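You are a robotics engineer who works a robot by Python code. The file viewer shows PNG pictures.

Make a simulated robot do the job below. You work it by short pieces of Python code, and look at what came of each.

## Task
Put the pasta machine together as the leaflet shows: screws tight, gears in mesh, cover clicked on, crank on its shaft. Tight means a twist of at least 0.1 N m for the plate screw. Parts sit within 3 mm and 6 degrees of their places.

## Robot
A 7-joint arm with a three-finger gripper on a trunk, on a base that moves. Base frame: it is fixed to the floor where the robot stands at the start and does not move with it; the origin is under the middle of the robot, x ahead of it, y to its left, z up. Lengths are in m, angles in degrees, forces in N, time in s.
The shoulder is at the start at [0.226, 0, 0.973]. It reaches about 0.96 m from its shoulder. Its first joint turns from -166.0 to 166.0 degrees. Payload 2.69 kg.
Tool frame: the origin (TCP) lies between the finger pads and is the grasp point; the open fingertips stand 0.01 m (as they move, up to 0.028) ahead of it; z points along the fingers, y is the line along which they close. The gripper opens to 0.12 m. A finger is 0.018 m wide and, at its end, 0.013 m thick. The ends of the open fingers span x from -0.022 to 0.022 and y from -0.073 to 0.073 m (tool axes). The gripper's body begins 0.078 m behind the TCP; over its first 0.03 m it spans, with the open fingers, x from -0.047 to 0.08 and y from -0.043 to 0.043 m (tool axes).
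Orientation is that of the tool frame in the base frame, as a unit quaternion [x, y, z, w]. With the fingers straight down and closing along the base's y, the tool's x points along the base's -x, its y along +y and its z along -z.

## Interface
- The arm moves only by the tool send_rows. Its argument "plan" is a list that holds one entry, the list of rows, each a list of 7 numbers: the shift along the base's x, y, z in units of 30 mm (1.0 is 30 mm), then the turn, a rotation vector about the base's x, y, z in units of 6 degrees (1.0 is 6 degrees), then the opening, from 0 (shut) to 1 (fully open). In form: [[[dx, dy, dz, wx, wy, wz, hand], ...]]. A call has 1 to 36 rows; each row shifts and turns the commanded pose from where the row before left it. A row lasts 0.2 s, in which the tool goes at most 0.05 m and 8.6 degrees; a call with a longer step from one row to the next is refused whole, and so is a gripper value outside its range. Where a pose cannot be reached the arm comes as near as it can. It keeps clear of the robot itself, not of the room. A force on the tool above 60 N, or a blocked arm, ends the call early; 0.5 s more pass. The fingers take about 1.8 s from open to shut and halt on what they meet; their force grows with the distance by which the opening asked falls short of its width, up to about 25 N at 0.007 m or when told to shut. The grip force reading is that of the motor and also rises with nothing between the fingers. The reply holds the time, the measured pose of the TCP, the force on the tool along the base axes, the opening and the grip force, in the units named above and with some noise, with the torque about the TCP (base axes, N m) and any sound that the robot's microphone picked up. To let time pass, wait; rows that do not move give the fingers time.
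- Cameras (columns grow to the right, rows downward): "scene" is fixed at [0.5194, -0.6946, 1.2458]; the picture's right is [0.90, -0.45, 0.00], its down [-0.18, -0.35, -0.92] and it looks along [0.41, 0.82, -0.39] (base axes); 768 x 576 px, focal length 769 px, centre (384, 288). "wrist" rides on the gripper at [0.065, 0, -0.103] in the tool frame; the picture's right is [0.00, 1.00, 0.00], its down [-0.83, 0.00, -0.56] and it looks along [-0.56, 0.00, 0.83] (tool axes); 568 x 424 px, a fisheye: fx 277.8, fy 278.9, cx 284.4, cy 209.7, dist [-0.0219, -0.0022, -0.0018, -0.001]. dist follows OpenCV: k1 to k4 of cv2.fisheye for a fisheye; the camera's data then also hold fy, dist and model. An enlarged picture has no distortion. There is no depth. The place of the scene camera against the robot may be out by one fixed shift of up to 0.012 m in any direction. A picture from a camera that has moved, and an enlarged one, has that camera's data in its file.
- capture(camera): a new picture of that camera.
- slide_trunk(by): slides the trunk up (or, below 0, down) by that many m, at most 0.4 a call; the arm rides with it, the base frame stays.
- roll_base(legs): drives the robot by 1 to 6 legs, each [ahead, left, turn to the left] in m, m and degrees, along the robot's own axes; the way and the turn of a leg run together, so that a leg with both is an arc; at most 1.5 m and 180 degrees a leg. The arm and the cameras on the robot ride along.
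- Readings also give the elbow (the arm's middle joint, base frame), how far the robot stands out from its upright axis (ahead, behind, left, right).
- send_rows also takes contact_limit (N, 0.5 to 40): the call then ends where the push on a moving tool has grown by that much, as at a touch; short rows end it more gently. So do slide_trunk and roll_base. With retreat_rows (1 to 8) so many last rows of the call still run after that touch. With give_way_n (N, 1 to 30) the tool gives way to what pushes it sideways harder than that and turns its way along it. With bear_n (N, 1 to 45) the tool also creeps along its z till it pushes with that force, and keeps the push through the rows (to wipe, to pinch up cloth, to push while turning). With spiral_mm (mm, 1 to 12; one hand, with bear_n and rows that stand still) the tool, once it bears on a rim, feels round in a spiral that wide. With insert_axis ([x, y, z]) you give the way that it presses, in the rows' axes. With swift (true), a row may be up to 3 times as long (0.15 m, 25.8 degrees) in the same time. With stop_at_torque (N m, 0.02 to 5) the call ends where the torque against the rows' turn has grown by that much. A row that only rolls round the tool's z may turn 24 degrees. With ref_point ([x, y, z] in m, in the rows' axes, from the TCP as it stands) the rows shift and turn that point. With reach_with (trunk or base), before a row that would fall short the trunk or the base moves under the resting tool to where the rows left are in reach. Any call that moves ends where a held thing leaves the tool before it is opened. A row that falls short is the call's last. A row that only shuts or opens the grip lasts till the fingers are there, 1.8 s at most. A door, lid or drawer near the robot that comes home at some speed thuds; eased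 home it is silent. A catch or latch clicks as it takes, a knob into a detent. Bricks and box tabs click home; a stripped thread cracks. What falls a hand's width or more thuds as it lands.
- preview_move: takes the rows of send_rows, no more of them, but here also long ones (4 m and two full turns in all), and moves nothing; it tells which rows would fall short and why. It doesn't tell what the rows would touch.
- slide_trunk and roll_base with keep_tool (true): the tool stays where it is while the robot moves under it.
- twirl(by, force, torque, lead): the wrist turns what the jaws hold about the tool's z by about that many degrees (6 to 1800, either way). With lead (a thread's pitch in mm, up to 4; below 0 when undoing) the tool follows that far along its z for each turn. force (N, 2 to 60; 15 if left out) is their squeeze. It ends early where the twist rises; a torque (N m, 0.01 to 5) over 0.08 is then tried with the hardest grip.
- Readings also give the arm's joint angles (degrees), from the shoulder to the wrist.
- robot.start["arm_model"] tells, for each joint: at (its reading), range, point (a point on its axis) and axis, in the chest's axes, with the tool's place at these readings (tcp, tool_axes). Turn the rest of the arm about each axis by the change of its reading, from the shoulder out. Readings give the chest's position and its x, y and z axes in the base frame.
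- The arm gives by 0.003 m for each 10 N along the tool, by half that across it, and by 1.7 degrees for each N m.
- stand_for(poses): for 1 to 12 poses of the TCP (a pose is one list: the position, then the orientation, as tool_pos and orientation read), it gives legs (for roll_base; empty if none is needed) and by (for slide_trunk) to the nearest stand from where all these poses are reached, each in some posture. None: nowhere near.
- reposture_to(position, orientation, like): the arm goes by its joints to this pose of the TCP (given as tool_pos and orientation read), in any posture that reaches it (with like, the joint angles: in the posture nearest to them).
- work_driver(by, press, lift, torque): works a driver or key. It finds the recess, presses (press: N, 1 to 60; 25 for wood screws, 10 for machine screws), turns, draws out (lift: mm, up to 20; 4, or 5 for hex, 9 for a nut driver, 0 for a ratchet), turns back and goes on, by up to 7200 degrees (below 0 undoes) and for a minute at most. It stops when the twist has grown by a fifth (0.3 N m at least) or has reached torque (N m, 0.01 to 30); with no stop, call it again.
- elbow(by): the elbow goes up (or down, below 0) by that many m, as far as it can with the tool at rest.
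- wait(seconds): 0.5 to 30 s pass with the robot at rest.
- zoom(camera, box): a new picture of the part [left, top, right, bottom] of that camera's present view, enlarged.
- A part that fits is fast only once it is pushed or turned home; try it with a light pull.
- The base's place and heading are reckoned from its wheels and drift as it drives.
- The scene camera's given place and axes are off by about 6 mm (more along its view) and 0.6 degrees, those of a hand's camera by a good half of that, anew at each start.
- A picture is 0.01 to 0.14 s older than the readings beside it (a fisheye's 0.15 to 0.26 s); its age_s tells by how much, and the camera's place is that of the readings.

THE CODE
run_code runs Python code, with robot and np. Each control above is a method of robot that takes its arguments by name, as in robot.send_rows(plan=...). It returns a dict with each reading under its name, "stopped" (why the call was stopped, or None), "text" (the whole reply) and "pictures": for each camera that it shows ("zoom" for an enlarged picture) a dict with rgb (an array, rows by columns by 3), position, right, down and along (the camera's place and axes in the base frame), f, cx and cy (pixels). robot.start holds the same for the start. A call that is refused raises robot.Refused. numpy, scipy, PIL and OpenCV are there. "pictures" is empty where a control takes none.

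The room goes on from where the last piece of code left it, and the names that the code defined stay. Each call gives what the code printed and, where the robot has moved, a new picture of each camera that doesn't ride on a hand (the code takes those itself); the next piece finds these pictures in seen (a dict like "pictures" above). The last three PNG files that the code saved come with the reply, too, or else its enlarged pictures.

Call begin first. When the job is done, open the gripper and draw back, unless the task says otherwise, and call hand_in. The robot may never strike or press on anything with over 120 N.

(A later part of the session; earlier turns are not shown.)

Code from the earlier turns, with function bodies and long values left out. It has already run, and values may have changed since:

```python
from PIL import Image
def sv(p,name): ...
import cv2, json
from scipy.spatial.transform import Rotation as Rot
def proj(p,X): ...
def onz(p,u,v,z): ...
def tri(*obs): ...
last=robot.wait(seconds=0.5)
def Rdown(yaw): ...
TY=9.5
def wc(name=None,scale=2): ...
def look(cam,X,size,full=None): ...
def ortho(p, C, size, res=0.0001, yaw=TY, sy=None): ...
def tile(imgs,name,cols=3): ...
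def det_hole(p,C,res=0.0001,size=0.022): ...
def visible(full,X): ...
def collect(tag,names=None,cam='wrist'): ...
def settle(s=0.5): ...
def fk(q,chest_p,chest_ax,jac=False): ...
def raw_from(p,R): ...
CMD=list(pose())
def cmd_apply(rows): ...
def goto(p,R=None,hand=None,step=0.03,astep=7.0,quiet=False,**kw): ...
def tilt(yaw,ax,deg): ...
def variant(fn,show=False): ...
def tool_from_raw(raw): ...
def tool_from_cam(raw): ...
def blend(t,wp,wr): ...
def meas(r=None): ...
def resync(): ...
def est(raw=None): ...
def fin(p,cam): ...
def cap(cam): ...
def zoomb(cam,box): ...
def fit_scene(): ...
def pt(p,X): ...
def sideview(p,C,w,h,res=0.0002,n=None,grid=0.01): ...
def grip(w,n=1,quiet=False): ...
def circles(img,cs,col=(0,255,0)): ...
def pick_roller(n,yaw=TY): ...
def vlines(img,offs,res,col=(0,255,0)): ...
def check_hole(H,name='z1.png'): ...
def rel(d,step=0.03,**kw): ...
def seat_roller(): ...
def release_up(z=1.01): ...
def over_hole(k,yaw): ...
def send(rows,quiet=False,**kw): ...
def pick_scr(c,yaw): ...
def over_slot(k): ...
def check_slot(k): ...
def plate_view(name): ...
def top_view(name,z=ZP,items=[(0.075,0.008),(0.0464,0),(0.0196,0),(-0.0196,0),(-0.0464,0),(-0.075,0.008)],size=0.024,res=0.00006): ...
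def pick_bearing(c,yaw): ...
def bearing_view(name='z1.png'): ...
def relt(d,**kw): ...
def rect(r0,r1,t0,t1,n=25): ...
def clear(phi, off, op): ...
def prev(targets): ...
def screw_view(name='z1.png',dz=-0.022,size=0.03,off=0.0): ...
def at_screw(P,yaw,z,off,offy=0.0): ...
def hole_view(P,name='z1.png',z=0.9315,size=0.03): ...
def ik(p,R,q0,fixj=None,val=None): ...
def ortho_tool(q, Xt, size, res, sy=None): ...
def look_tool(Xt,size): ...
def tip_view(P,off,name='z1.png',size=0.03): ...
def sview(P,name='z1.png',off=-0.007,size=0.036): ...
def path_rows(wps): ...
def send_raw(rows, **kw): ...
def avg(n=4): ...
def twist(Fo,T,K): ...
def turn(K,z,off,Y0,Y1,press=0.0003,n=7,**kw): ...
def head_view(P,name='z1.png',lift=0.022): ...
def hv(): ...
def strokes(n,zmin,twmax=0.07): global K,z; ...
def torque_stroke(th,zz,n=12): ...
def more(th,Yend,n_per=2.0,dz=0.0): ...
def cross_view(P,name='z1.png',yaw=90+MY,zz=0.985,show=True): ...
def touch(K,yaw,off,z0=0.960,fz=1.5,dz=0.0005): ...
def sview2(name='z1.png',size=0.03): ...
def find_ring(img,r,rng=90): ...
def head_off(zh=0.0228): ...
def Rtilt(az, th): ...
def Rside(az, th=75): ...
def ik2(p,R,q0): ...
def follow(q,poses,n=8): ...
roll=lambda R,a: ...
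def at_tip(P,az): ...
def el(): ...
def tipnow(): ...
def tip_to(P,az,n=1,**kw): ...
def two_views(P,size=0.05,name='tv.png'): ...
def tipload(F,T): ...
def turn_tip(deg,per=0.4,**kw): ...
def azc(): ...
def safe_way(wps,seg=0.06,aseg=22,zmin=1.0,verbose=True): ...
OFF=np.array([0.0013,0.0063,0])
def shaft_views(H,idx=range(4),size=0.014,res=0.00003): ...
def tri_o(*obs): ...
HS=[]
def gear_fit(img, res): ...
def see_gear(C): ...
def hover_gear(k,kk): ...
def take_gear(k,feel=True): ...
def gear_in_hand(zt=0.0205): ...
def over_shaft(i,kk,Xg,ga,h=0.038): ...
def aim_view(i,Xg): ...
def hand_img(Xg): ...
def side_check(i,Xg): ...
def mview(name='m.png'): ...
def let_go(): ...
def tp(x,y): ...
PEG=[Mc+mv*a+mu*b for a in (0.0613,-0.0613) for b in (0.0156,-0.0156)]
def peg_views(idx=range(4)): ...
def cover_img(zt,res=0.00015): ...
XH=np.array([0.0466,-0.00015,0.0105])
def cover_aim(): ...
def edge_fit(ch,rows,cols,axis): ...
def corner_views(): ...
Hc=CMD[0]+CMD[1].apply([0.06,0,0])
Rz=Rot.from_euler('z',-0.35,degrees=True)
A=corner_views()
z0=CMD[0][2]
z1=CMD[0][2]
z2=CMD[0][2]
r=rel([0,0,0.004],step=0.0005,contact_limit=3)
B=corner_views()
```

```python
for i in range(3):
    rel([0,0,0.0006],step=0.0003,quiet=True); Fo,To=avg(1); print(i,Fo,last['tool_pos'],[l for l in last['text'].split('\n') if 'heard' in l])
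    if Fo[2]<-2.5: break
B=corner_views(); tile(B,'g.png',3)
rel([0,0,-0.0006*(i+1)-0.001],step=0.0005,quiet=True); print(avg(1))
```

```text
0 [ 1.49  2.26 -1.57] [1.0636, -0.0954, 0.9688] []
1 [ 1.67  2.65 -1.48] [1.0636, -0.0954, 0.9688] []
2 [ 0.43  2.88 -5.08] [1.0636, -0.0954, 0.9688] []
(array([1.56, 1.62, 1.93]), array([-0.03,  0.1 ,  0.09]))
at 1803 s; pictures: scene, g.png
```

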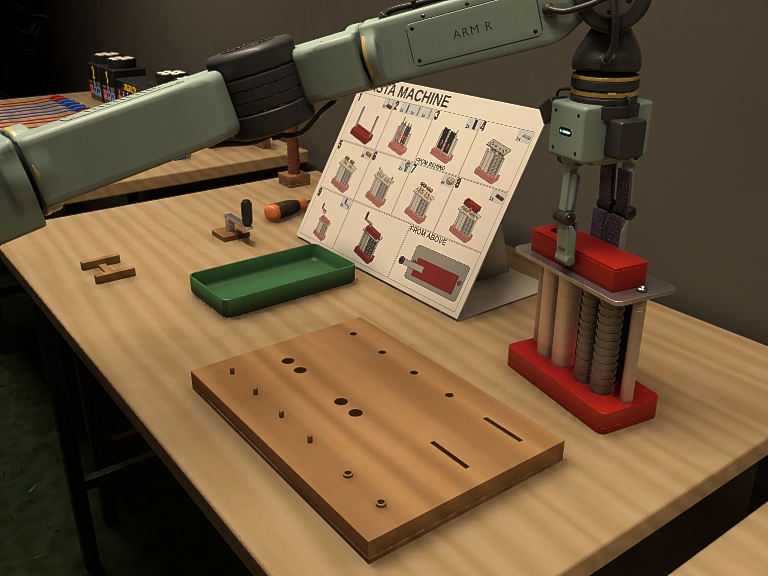

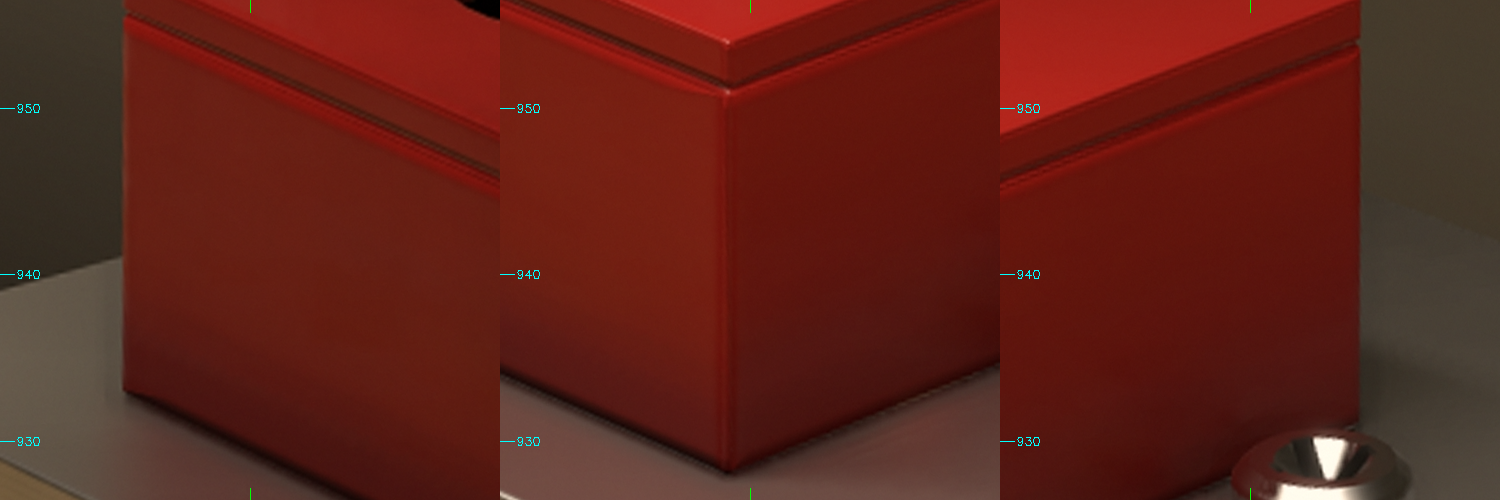

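```python
grip(0.056,3,quiet=True); resync()
rel([0,0,0.012],step=0.004,quiet=True,contact_limit=3); rel([0,0,0.04],step=0.02,quiet=True)
goto([1.063,-0.112,1.02],-90,quiet=True); settle()
W1=shaft_views(HS,[0],size=0.024,res=0.00005)[0]
q=look('scene',HS[0]-OFF-[0,0,0.008],0.05); imS,bkS=sideview(q,HS[0]-OFF-[0,0,0.008],0.04,0.035,0.00007)
tile([W1[1],imS],'g.png',2)
ok=safe_way([([0.94,-0.02,1.025],-40),([0.80,0.19,1.01],0),([0.80,0.45,0.99],9.5),([0.90,0.585,0.95],9.5)],seg=0.1,aseg=25); settle()
Ck=np.array([0.85,0.585,0.815])
k1=look('wrist',Ck,0.13); imk,bkk=ortho(k1,Ck,0.11,0.0001,yaw=TY,sy=0.06); Image.fromarray(imk).save('c.png'); wc('w.png')
```

```text
[ 0.94   -0.02    1.0252] (array([0.7284, 0.2526, 1.1465]), [-28.3, 107.8, 72.3, 89.9, -108.5, -106.8, -17.4]) tip [ 1.067 -0.127  0.97 ]
[0.8    0.19   1.0101] (array([0.5266, 0.4009, 1.1422]), [-71.5, 106.3, 64.5, 116.4, -116.8, -104.0, -42.0]) tip [0.966 0.189 0.955]
[0.8  0.45 0.99] (array([0.4523, 0.4113, 1.1348]), [-83.8, 106.3, 76.9, 89.0, -106.5, -103.1, -8.8]) tip [0.963 0.477 0.934]
[0.9    0.585  0.9501] (array([0.6213, 0.3709, 1.107 ]), [-54.8, 102.5, 86.7, 31.4, -93.9, -102.7, 22.7]) tip [1.063 0.612 0.894]
at 1819 s; pictures: scene, g.png, c.png, w.png
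```

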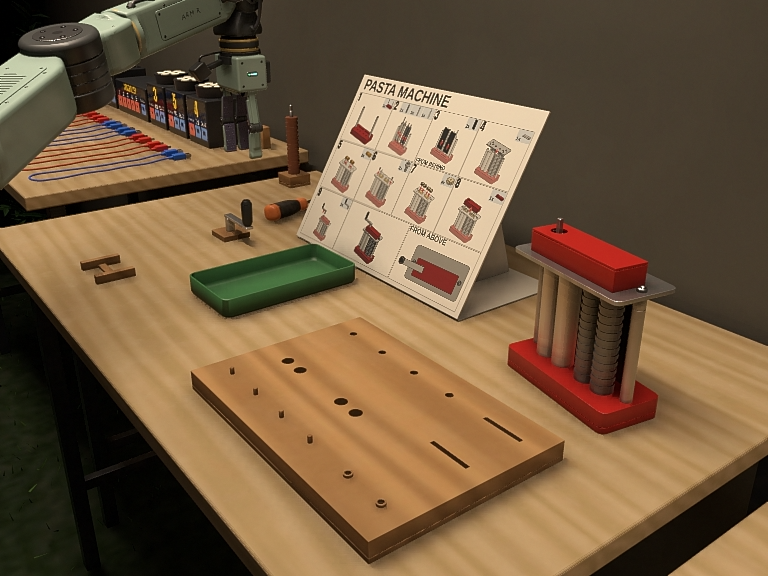

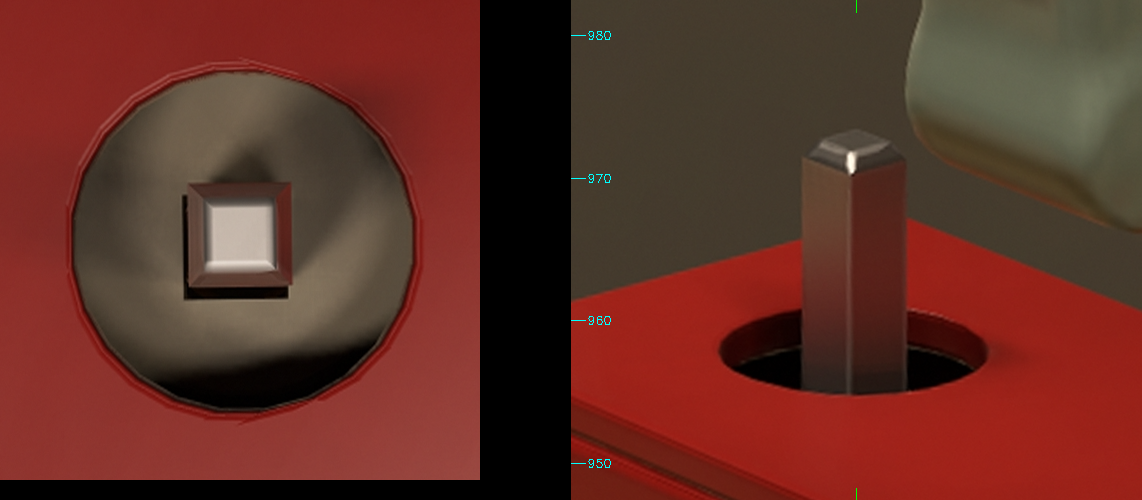

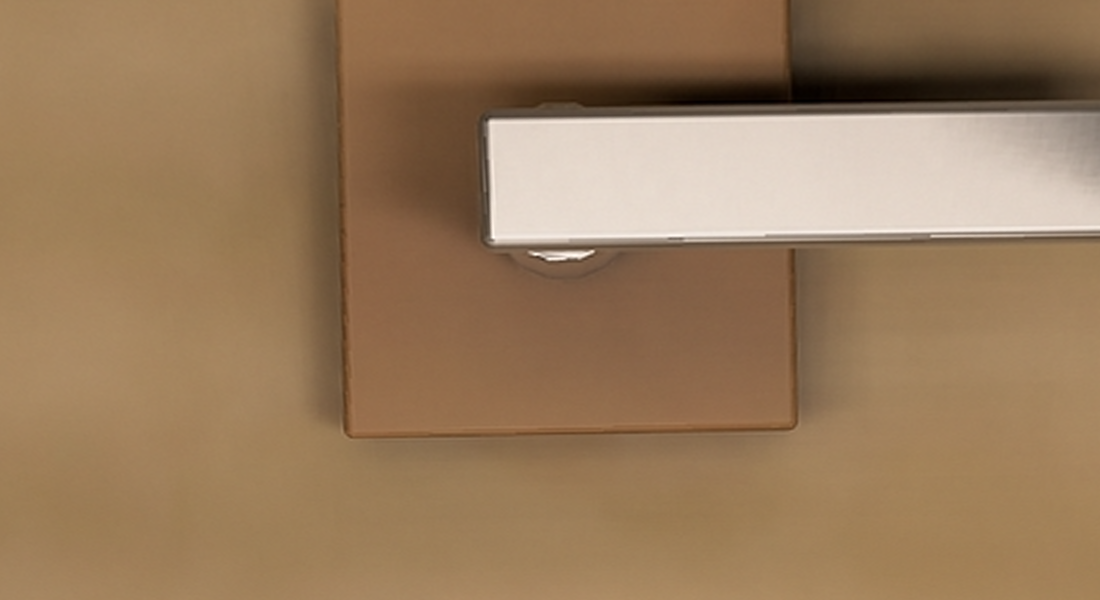

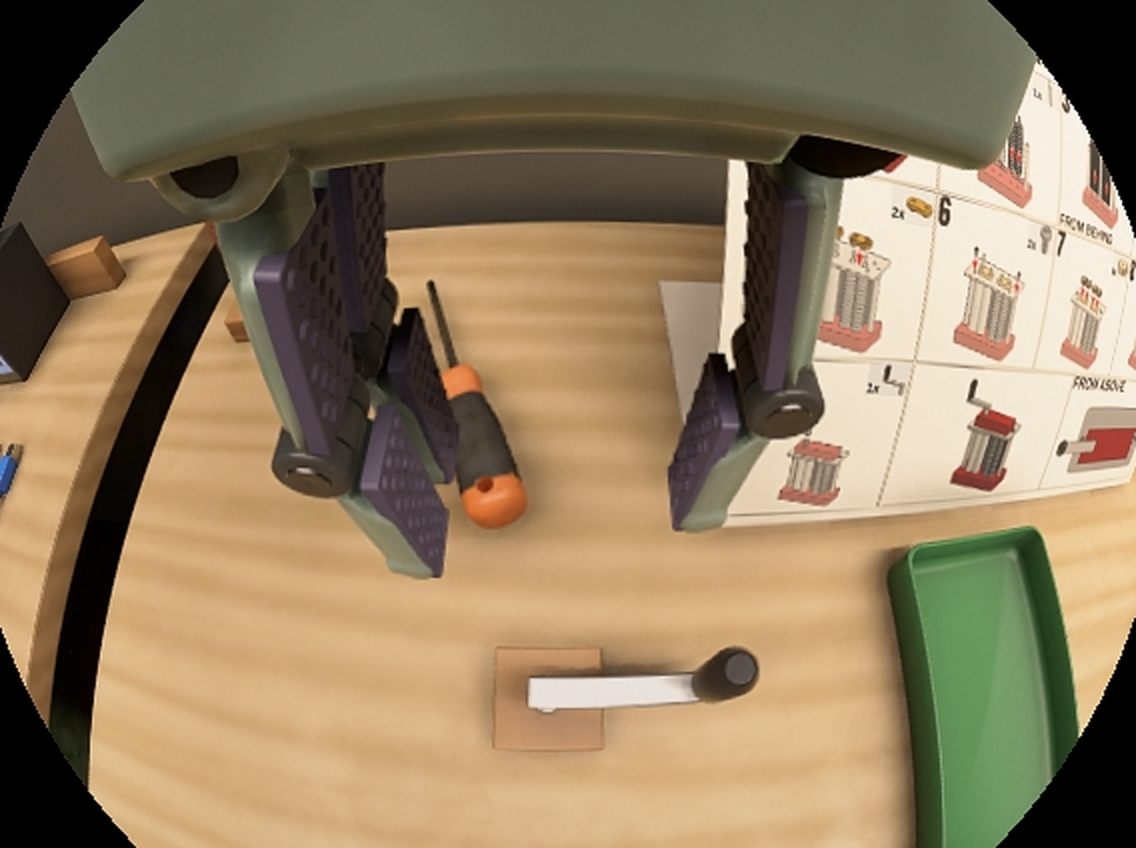

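```python
HS0=W1[2](241,235); print(HS0)
ok=safe_way([([0.86,0.57,0.93],-40),([0.855,0.575,0.91],-80)],seg=0.1,aseg=25); settle()
Sk=bkk(553,180); print(Sk)
k2=look('wrist',Sk,0.07); imk2,bkk2=ortho(k2,Sk,0.05,0.0001,yaw=TY)
k3=look('scene',Sk-OFF,0.08); imk3,bkk3=sideview(k3,Sk-OFF,0.07,0.06,0.0001)
tile([imk2,imk3],'g.png',2); wc('w.png')
```

```text
[ 1.0637 -0.0481  0.972 ]
[0.8601 0.57   0.93  ] (array([0.5471, 0.4035, 1.0971]), [-68.5, 100.7, 84.7, 55.5, -95.8, -100.4, 62.0]) tip [0.987 0.463 0.874]
[0.8551 0.575  0.91  ] (array([0.5411, 0.4108, 1.0832]), [-69.6, 98.1, 83.6, 56.7, -93.4, -99.7, 102.0]) tip [0.883 0.412 0.854]
[0.8618 0.5866 0.815 ]
at 1825 s; pictures: scene, g.png, w.png
```

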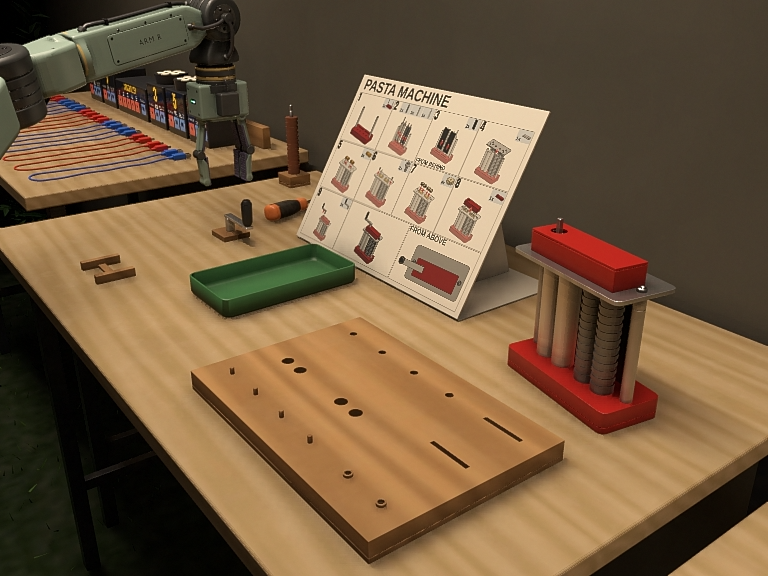

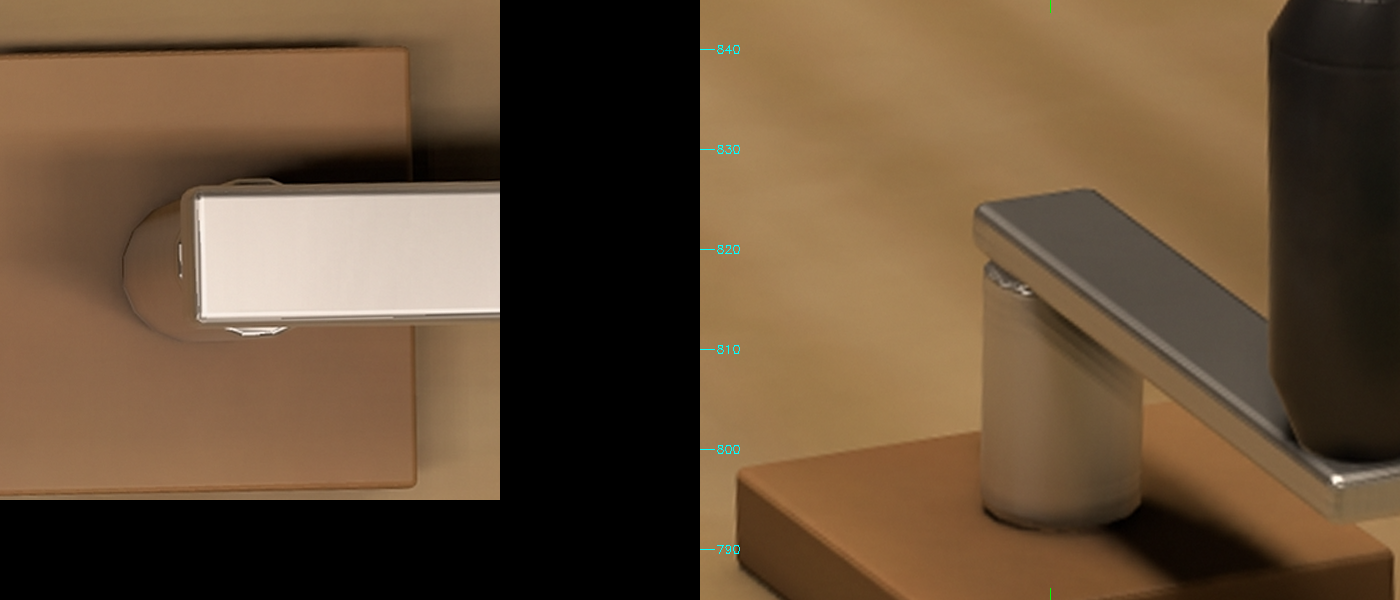

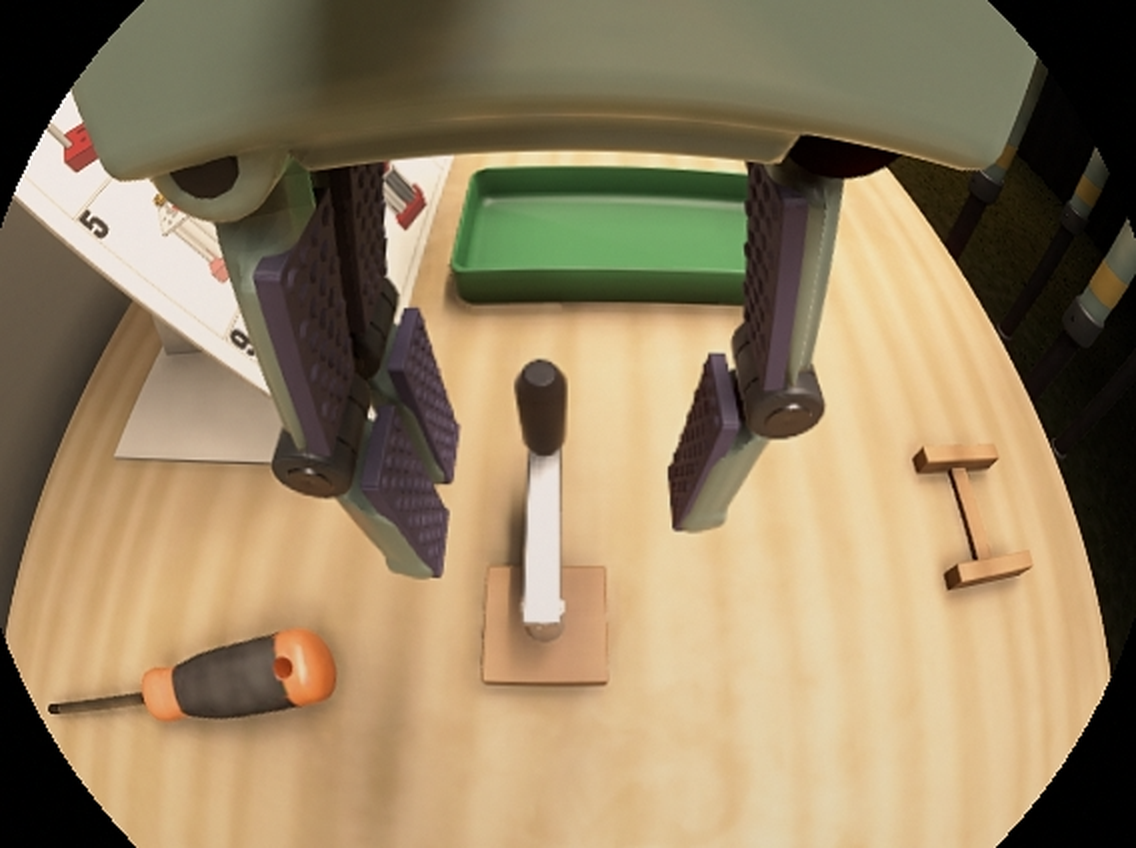

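```python
def rp(q,bk,j,i): return (q,*proj(q,bk(j,i)))
A1,e=tri(rp(k1,bkk,485,116),rp(k2,bkk2,197,193)); print(A1,e)
A2,e=tri(rp(k1,bkk,487,245),rp(k2,bkk2,199,321)); print(A2,e)
B1,e=tri(rp(k1,bkk,796,428),rp(k2,bkk2,416,486)); print('block',B1,e)
ZA=0.8225
c0=(onz(*rp(k2,bkk2,196,193),ZA)+onz(*rp(k2,bkk2,198,322),ZA))/2
c1=(onz(*rp(k2,bkk2,499,188),ZA)+onz(*rp(k2,bkk2,499,318),ZA))/2
d=(c0-c1)/np.linalg.norm(c0-c1); KY=np.degrees(np.arctan2(d[1],d[0])); SK=c0-d*0.0065; print(SK,KY)
Rk=Rdown(KY-180); P=SK-Rk.apply([0,0.0003,0])
grip(0.032,3,quiet=True)
goto([P[0],P[1],0.90],Rk,quiet=True); goto([P[0],P[1],0.858],Rk,quiet=True); settle(); p_,R_=est(); print(p_,el())
def crank_imgs(zt):
    q=look_tool([-0.005,0,zt+0.008],0.075); ims=[]
    for z in (zt,zt+0.0275):
        im,bk=ortho_tool(q,np.array([0,0,z]),0.03,0.00006,sy=0.04); h,w_=im.shape[:2]
        cv2.line(im,(w_//2,0),(w_//2,h),(0,255,0),1); cv2.line(im,(0,h//2),(w_,h//2),(0,255,0),1); cv2.circle(im,(w_//2,h//2),int(0.008/0.00006),(0,255,255),1); ims.append(im)
    return ims
tile(crank_imgs(p_[2]-ZA),'g.png',2)
```

```text
[0.8662 0.5939 0.8201] [0.26, 0.26]
[0.8538 0.5916 0.8201] [0.19, 0.19]
block [0.8415 0.5572 0.7896] [0.22, 0.22]
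[0.8606 0.587  0.8225] 100.35368188178909
[0.8607 0.5869 0.8586] (array([0.5453, 0.4117, 1.0591]), [-68.5, 95.0, 86.9, 54.3, -92.3, -95.4, 103.2])
at 1828 s; pictures: scene, g.png
```

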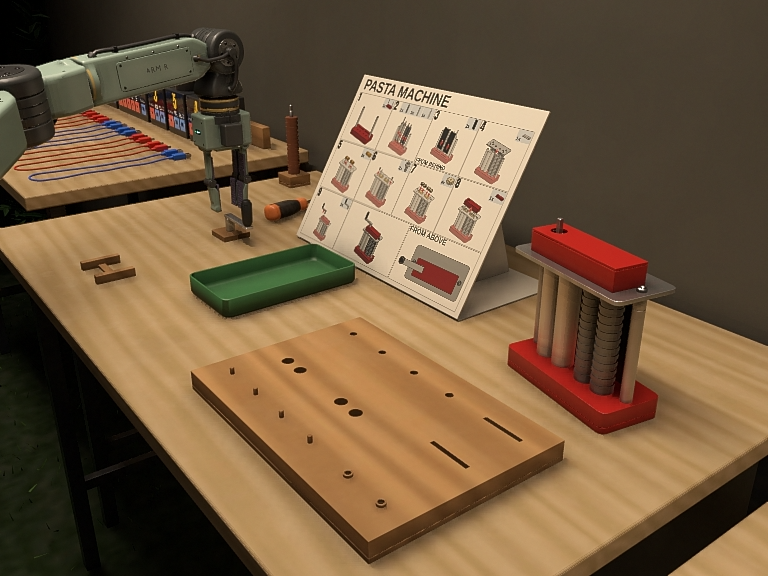

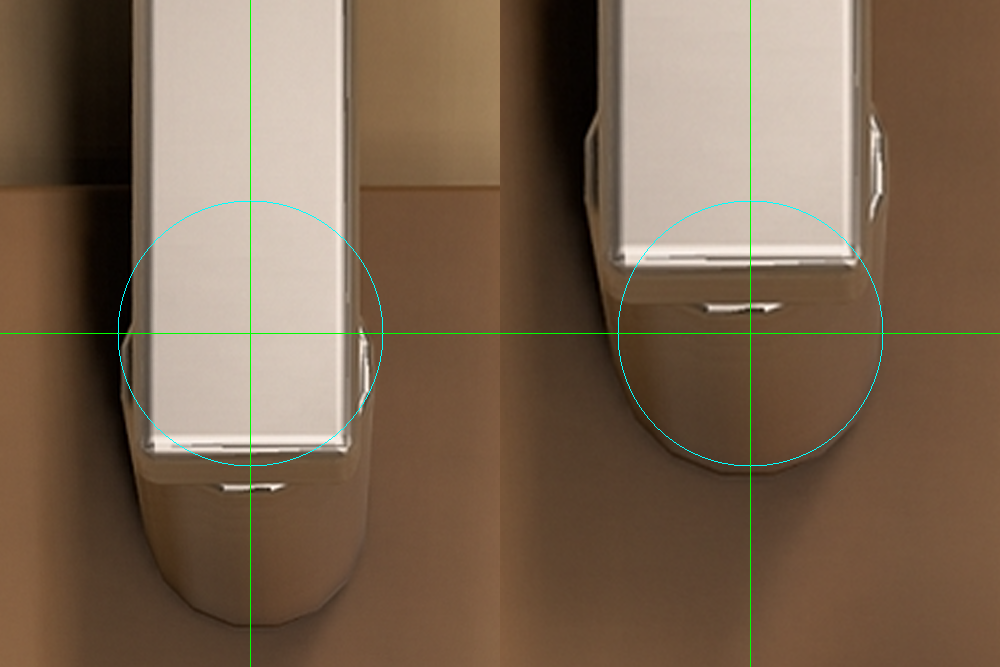

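```python
r=rel([0,0,0.835-p_[2]],step=0.004,contact_limit=3)
grip(0.020,2,quiet=True); grip(0.0,2); print(avg(2)); zg=meas()[0][2]
tile(crank_imgs(zg-0.8215),'g.png',2)
r=rel([0,0,0.008],step=0.001,contact_limit=5); print(avg(1))
sv(look('scene',SK-OFF-[0,0.015,0.0],0.09),'s.png')
```

```text
t 1829.2 pos [0.8612 0.588  0.8343] yaw -79.4 F [-0.2, -0.6, 0.3] T [0.02, -0.01, -0.01] w 0.0319 ff 0.1 | stops so far: 1
t 1831.0 pos [0.8607 0.5862 0.833 ] yaw -79.4 F [-0.3, -0.1, -0.8] T [-0.02, 0.0, -0.01] w 0.0153 ff 24.6 | mean force: [0.31, -0.01, 0.21] ; stops so far: 1
(array([ 0.   , -1.055, -0.075]), array([-0.02, -0.02, -0.01]))
t 1834.1 pos [0.862  0.5868 0.8428] yaw -79.4 F [0.6, -0.6, -0.3] T [0.0, 0.01, -0.02] w 0.0153 ff 25.0 | stops so far: 1
(array([-0.23, -0.11, -0.27]), array([0.01, 0.07, 0.  ]))
at 1835 s; pictures: scene, g.png, s.png
```

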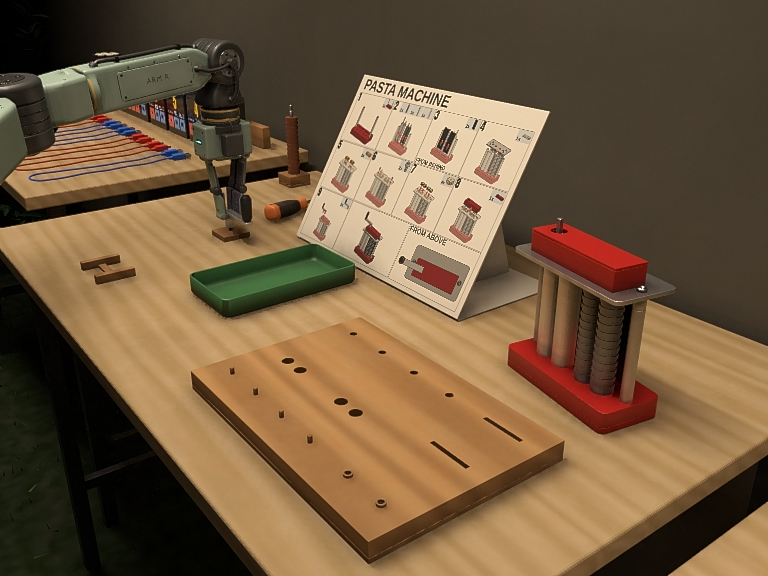

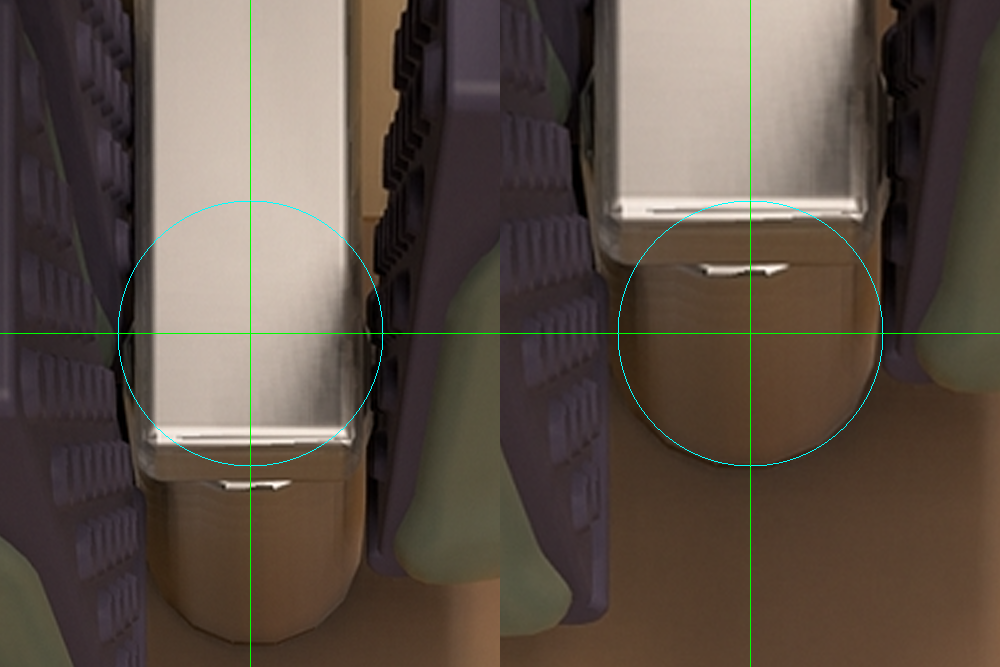

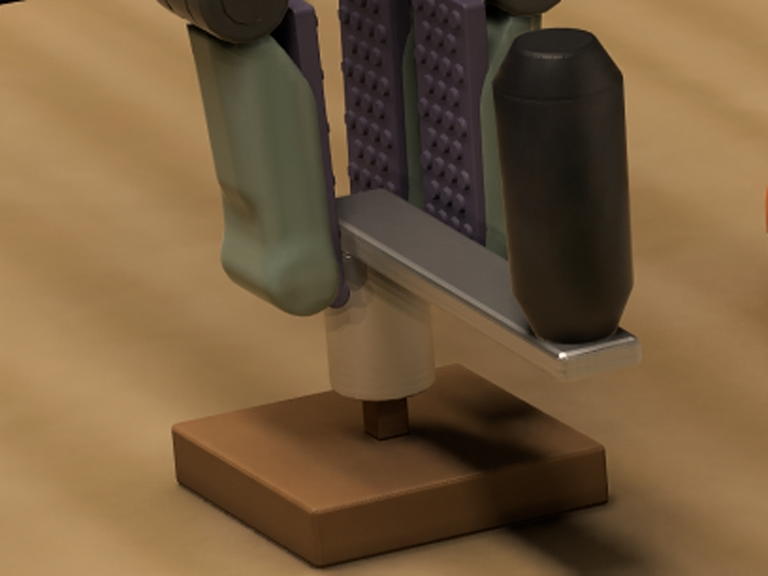

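```python
r=rel([0,0,0.02],step=0.003,contact_limit=4)
r=rel([0,0,0.04],step=0.015); settle()
ZT=0.0132
tile(crank_imgs(ZT),'g.png',2)
q=look_tool([-0.025,0,ZT],0.12); im,bk=ortho_tool(q,np.array([-0.022,0,ZT]),0.03,0.0001,sy=0.08); cv2.line(im,(150,0),(150,800),(0,255,0),1); Image.fromarray(im).save('c.png')
p_,R_=est(); print(p_,np.degrees(R_.apply([0,0,1])[:2]))
C=p_-OFF+[0,0,-0.02]; q=look('scene',C+[0.005,-0.02,0.01],0.12); Image.fromarray(sideview(q,C+[0.005,-0.02,0.01],0.1,0.1,0.00012)[0]).save('s.png')
```

```text
t 1836.4 pos [0.8599 0.5872 0.8628] yaw -79.4 F [-0.9, -0.8, -0.2] T [0.03, 0.0, -0.02] w 0.0153 ff 25.6 | stops so far: 1
t 1837.5 pos [0.8602 0.5868 0.9031] yaw -79.4 F [1.0, 0.0, -1.2] T [0.02, -0.02, 0.0] w 0.0153 ff 25.1 | stops so far: 1
[0.8604 0.5871 0.9021] [-0.0162  0.1009]
at 1838 s; pictures: scene, g.png, c.png, s.png
```

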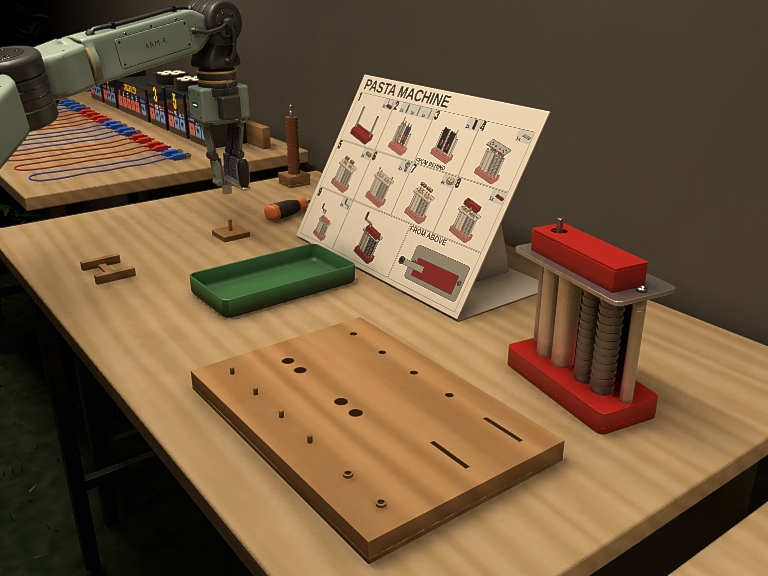

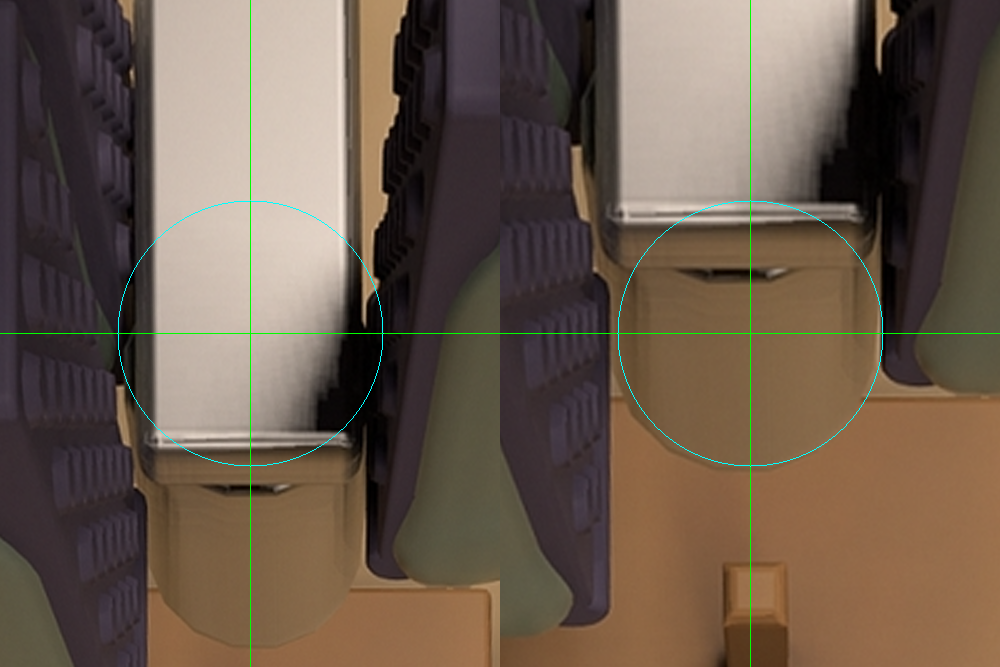

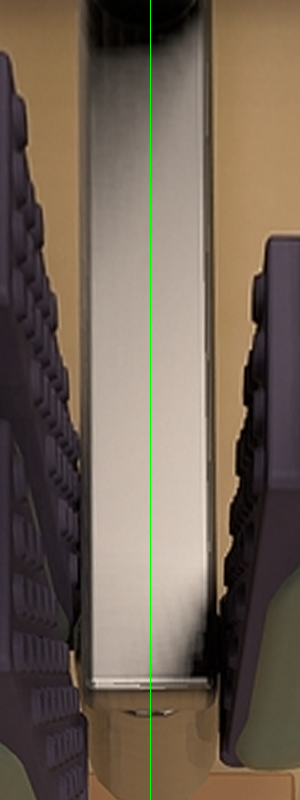

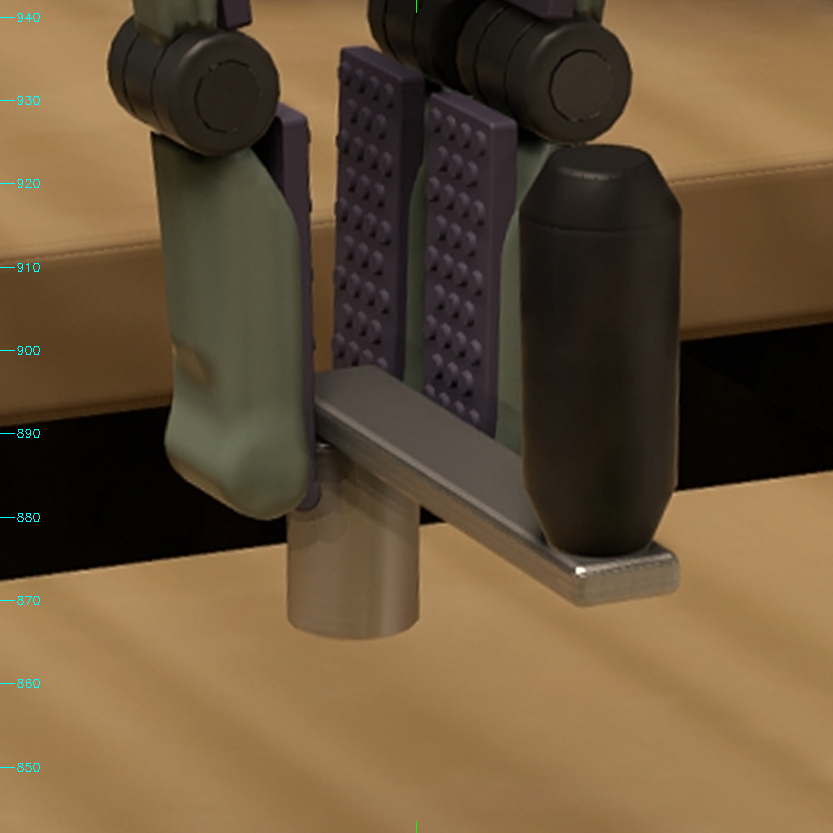

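```python
XS=np.array([0.0002,0.0003,0.0407]); HS[0][:2]=HS0[:2]
Rq=Rdown(90.0); P=HS[0]+[0,0,0.027]-Rq.apply(XS); print(P)
ok=safe_way([([0.83,0.52,0.98],-70),([0.78,0.33,1.0],-20),([0.82,0.12,1.02],35),([0.93,-0.04,1.04],80),([1.0,-0.05,1.04],90),(P,Rq)],seg=0.09,aseg=25); settle()
img3,back,Gv=aim_view(0,XS)
q=look('scene',HS[0]-OFF+[0,0,0.015],0.07); C=HS[0]-OFF+[0,0,0.015]; im=sideview(q,C,0.035,0.06,0.0001)[0]
tile([img3,im,crank_imgs(ZT)[1]],'g.png',3)
```

```text
[ 1.064  -0.0479  1.0407]
[0.83   0.52   0.9801] (array([0.4986, 0.4124, 1.1216]), [-76.1, 104.7, 80.0, 70.4, -100.9, -104.3, 82.8]) tip [0.886 0.364 0.924]
[0.78 0.33 1.  ] (array([0.4322, 0.3993, 1.1685]), [-87.5, 112.4, 72.9, 108.1, -116.5, -98.2, 3.8]) tip [0.936 0.273 0.944]
[0.82 0.12 1.02] (array([0.5693, 0.3663, 1.183 ]), [-63.2, 114.4, 67.4, 114.3, -121.8, -98.8, -83.7]) tip [0.956 0.215 0.964]
[ 0.93 -0.04  1.04] (array([0.7118, 0.2368, 1.1891]), [-28.3, 115.9, 77.5, 89.6, -116.4, -101.2, -137.3]) tip [0.959 0.123 0.984]
[ 1.     -0.05    1.0401] (array([0.7413, 0.1875, 1.1802]), [-18.1, 115.5, 84.1, 71.7, -113.1, -102.8, -138.0]) tip [1.    0.116 0.984]
[ 1.064  -0.0479  1.0406] (array([0.7675, 0.1262, 1.1674]), [-6.6, 113.6, 89.4, 49.3, -108.2, -105.5, -125.8]) tip [1.064 0.118 0.985]
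tilt [ 0.0712 -0.2022] Gv-HS [ 0.5187 -0.1612  0.    ]
at 1852 s; pictures: scene, g.png
```

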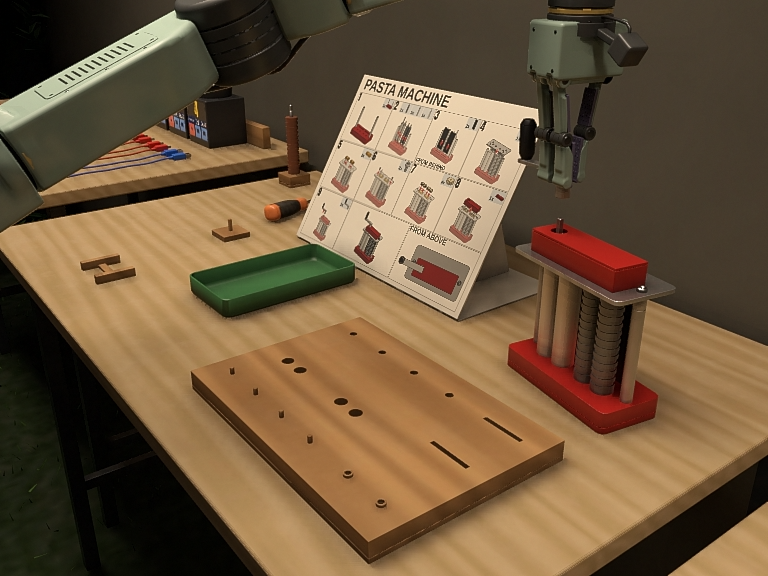

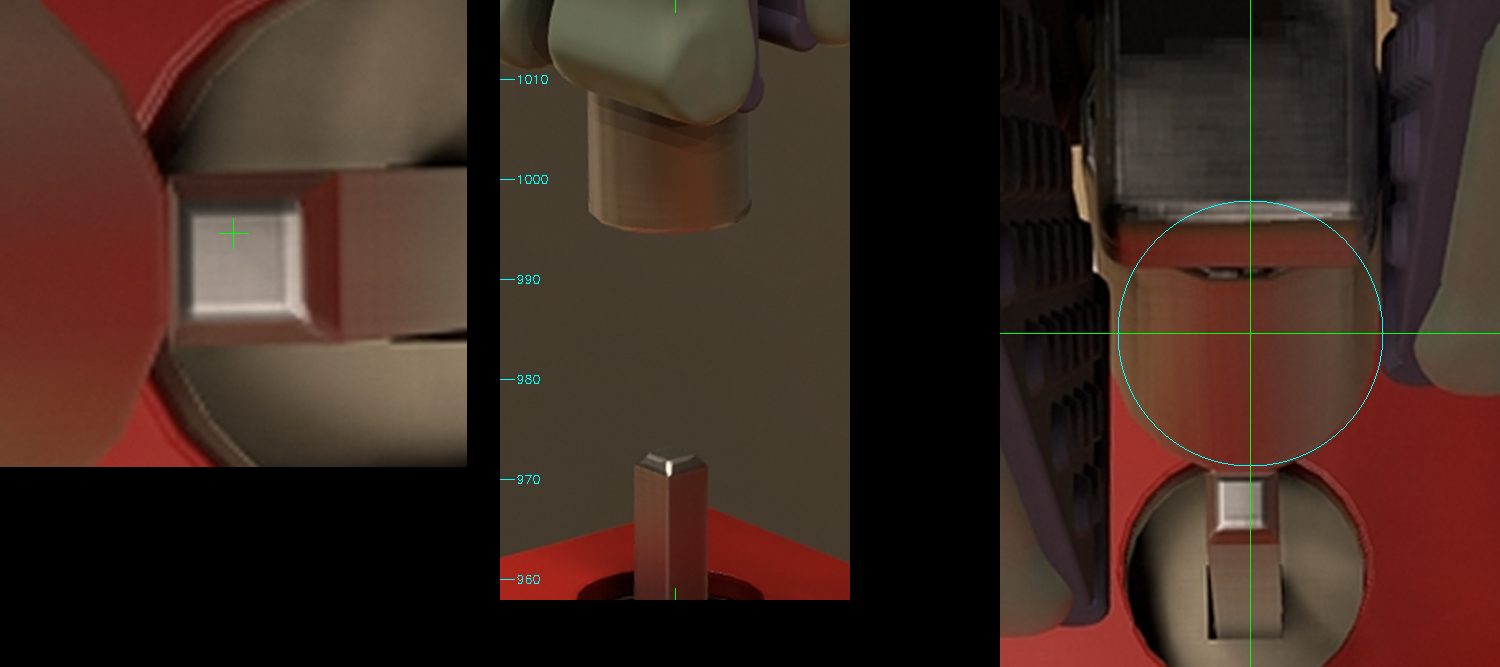

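```python
rel([-0.0006,-0.0007,0],quiet=True)
r=rel([0,0,-0.022],step=0.006,contact_limit=3); settle()
C=HS[0]-OFF+[0,0,0.003]; q=look('scene',C,0.05); im=sideview(q,C,0.03,0.04,0.00006)[0]
q=look_tool([0.006,0,0.045],0.06); im2,bk=ortho_tool(q,np.array([0.006,XS[1],0.0407]),0.03,0.00006,sy=0.04); cv2.line(im2,(250,0),(250,667),(0,255,0),1)
tile([im,im2],'g.png',2)
```

```text
t 1853.3 pos [ 1.0631 -0.0487  1.0187] yaw 90.0 F [-0.3, -0.1, -1.3] T [-0.02, 0.0, -0.02] w 0.0153 ff 25.5 | stops so far: 1
at 1854 s; pictures: scene, g.png
```

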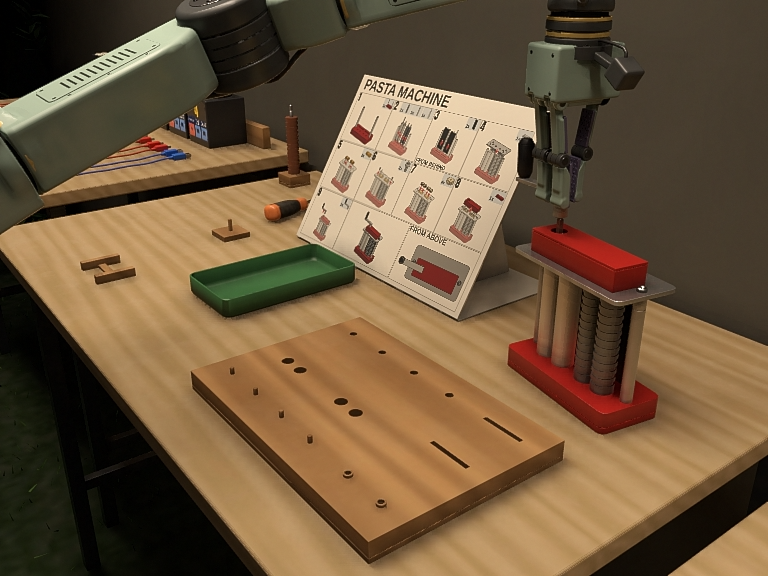

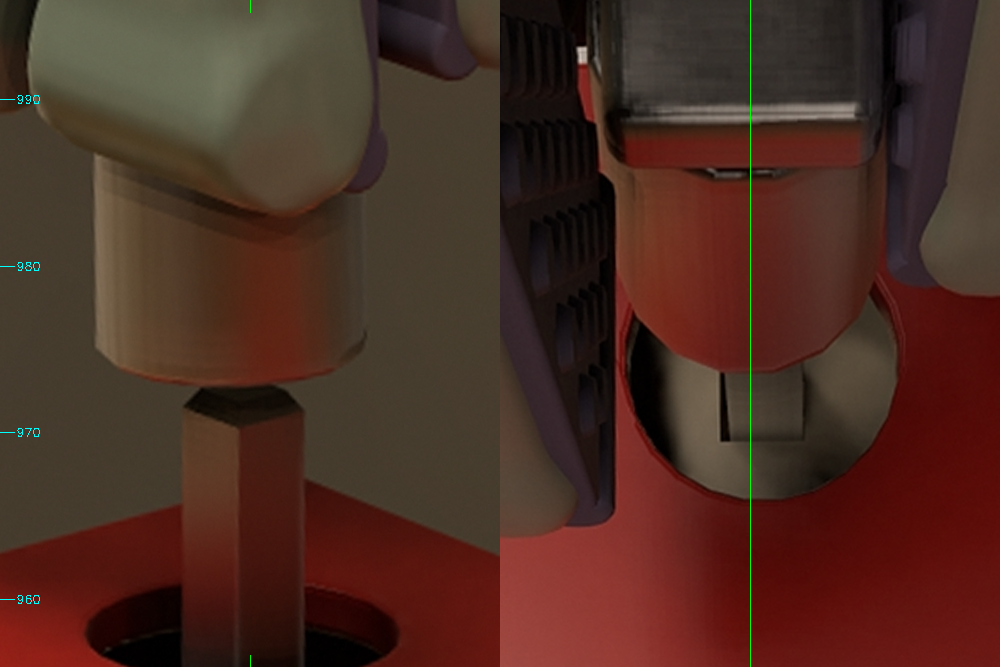

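```python
rel([0.00035,-0.0006,0],quiet=True); settle()
C=HS[0]-OFF+[0,0,0.003]; q=look('scene',C,0.05); im=sideview(q,C,0.03,0.04,0.00006)[0]
z0=CMD[0][2]
r=rel([0,0,-0.031],step=0.001,contact_limit=3); print((CMD[0][2]-z0)*1000,avg(2))
C2=HS[0]-OFF+[0,0,-0.003]; q=look('scene',C2,0.06); im3=sideview(q,C2,0.04,0.04,0.00006)[0]
q=look_tool([0.006,0,0.035],0.06); im2,bk=ortho_tool(q,np.array([0.006,XS[1],0.035]),0.03,0.00006,sy=0.04)
tile([im,im3,im2],'g.png',3)
```

```text
t 1860.4 pos [ 1.0639 -0.0486  0.9938] yaw 90.0 F [-0.2, -0.2, -0.6] T [0.03, 0.01, -0.01] w 0.0153 ff 25.1 | stops so far: 1 ; stopped in row 27: the force on the tool changed by as much as was asked; the commanded pose now lies on the row's line, as far along as the tool got
-22.017714854208226 (array([ 0.27, -0.16,  0.33]), array([ 0.035,  0.015, -0.005]))
at 1861 s; pictures: scene
```

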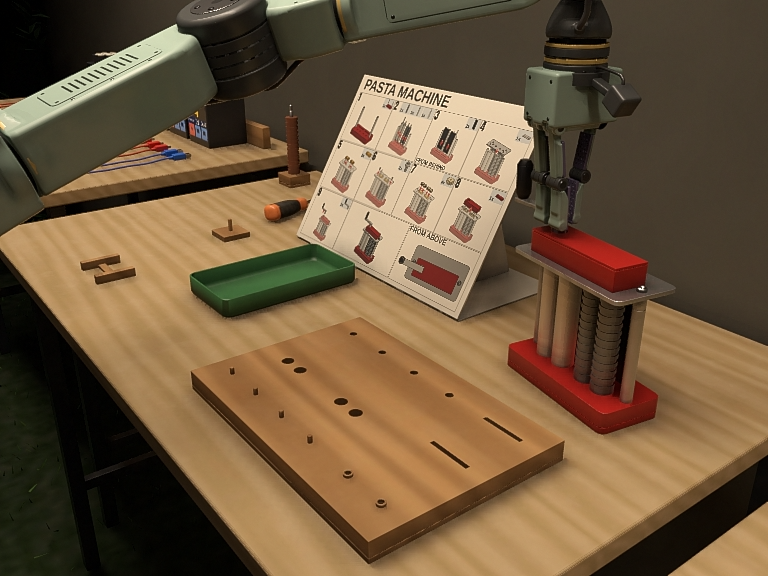

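```python
tile([im,im3,im2],'k1.png',3)
```

```text
at 1861 s; pictures: none, as the robot has not moved
```

```python
tile([im,im2],'k1.png',2); Image.fromarray(im3).save('k2.png')
```

```text
at 1861 s; pictures: k1.png, k2.png
```

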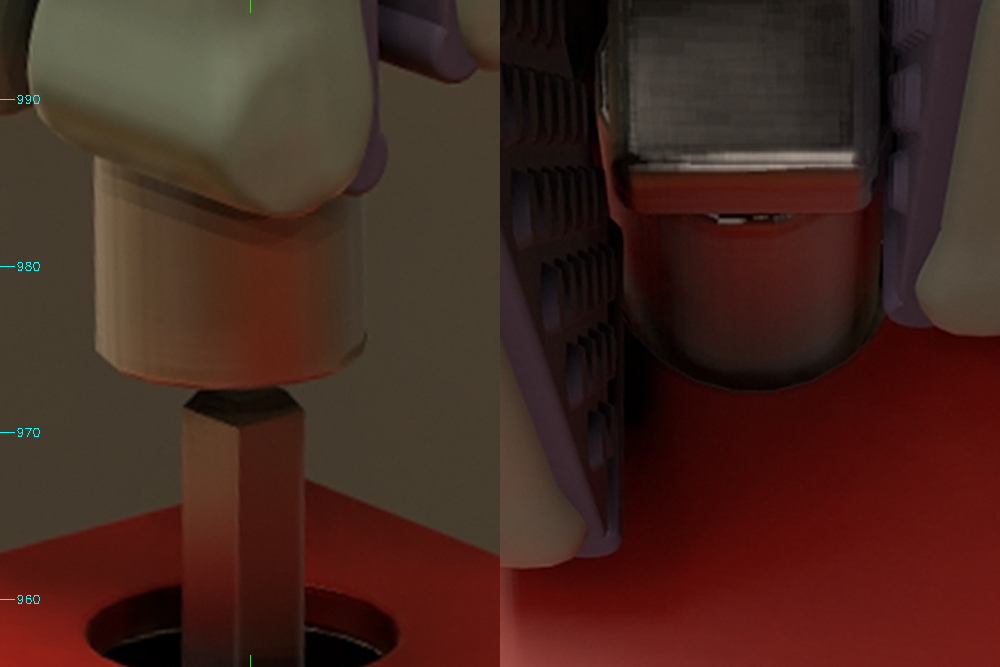

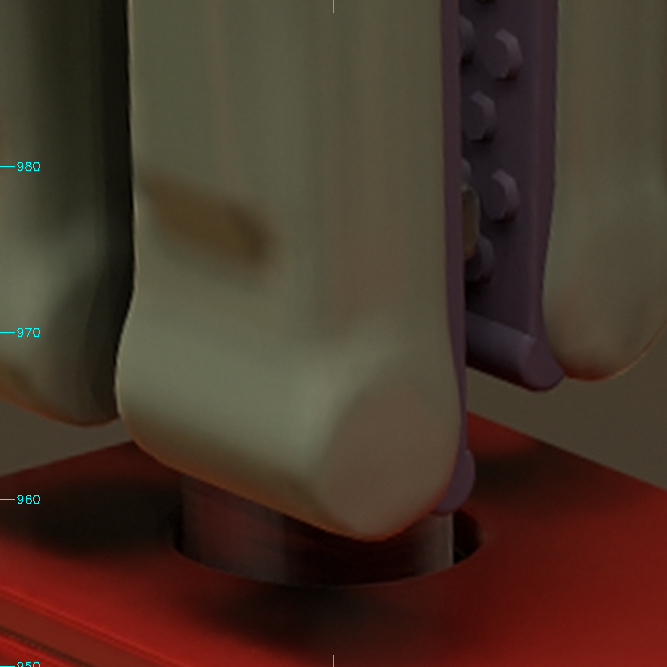

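```python
def fingz():
    C2=HS[0]-OFF+[0,0,-0.003]; q=look('scene',C2,0.06); return sideview(q,C2,0.035,0.035,0.00007)[0]
a=fingz()
z1=CMD[0][2]
r=rel([0,0,-0.0045],step=0.0007,contact_limit=9); print('push',(CMD[0][2]-z1)*1000,avg(1))
b=fingz()
goto([CMD[0][0],CMD[0][1],z1],step=0.0007,quiet=True); print(avg(1))
rel([0,0,0.0012],step=0.0004,quiet=True); print('pull',avg(2))
c=fingz()
rel([0,0,-0.0022],step=0.0005,quiet=True); print(avg(1))
tile([a,b,c],'k1.png',3)
```

```text
!! off cmd by [-0.1931  0.6653  4.3071]
t 1863.0 pos [ 1.0636 -0.0486  0.9936] yaw 90.2 F [0.7, 0.6, 7.5] T [0.04, -0.03, 0.03] w 0.0153 ff 24.3 | stops so far: 1
push -4.5000000000001705 (array([0.53, 0.16, 7.38]), array([0.05, 0.  , 0.01]))
(array([-0.55,  0.61, -0.18]), array([ 0.02, -0.01,  0.01]))
pull (array([ 0.105,  0.13 , -0.53 ]), array([-0.02 , -0.01 , -0.005]))
(array([-0.13,  0.33,  2.13]), array([ 0.02, -0.01,  0.02]))
at 1869 s; pictures: scene, k1.png
```

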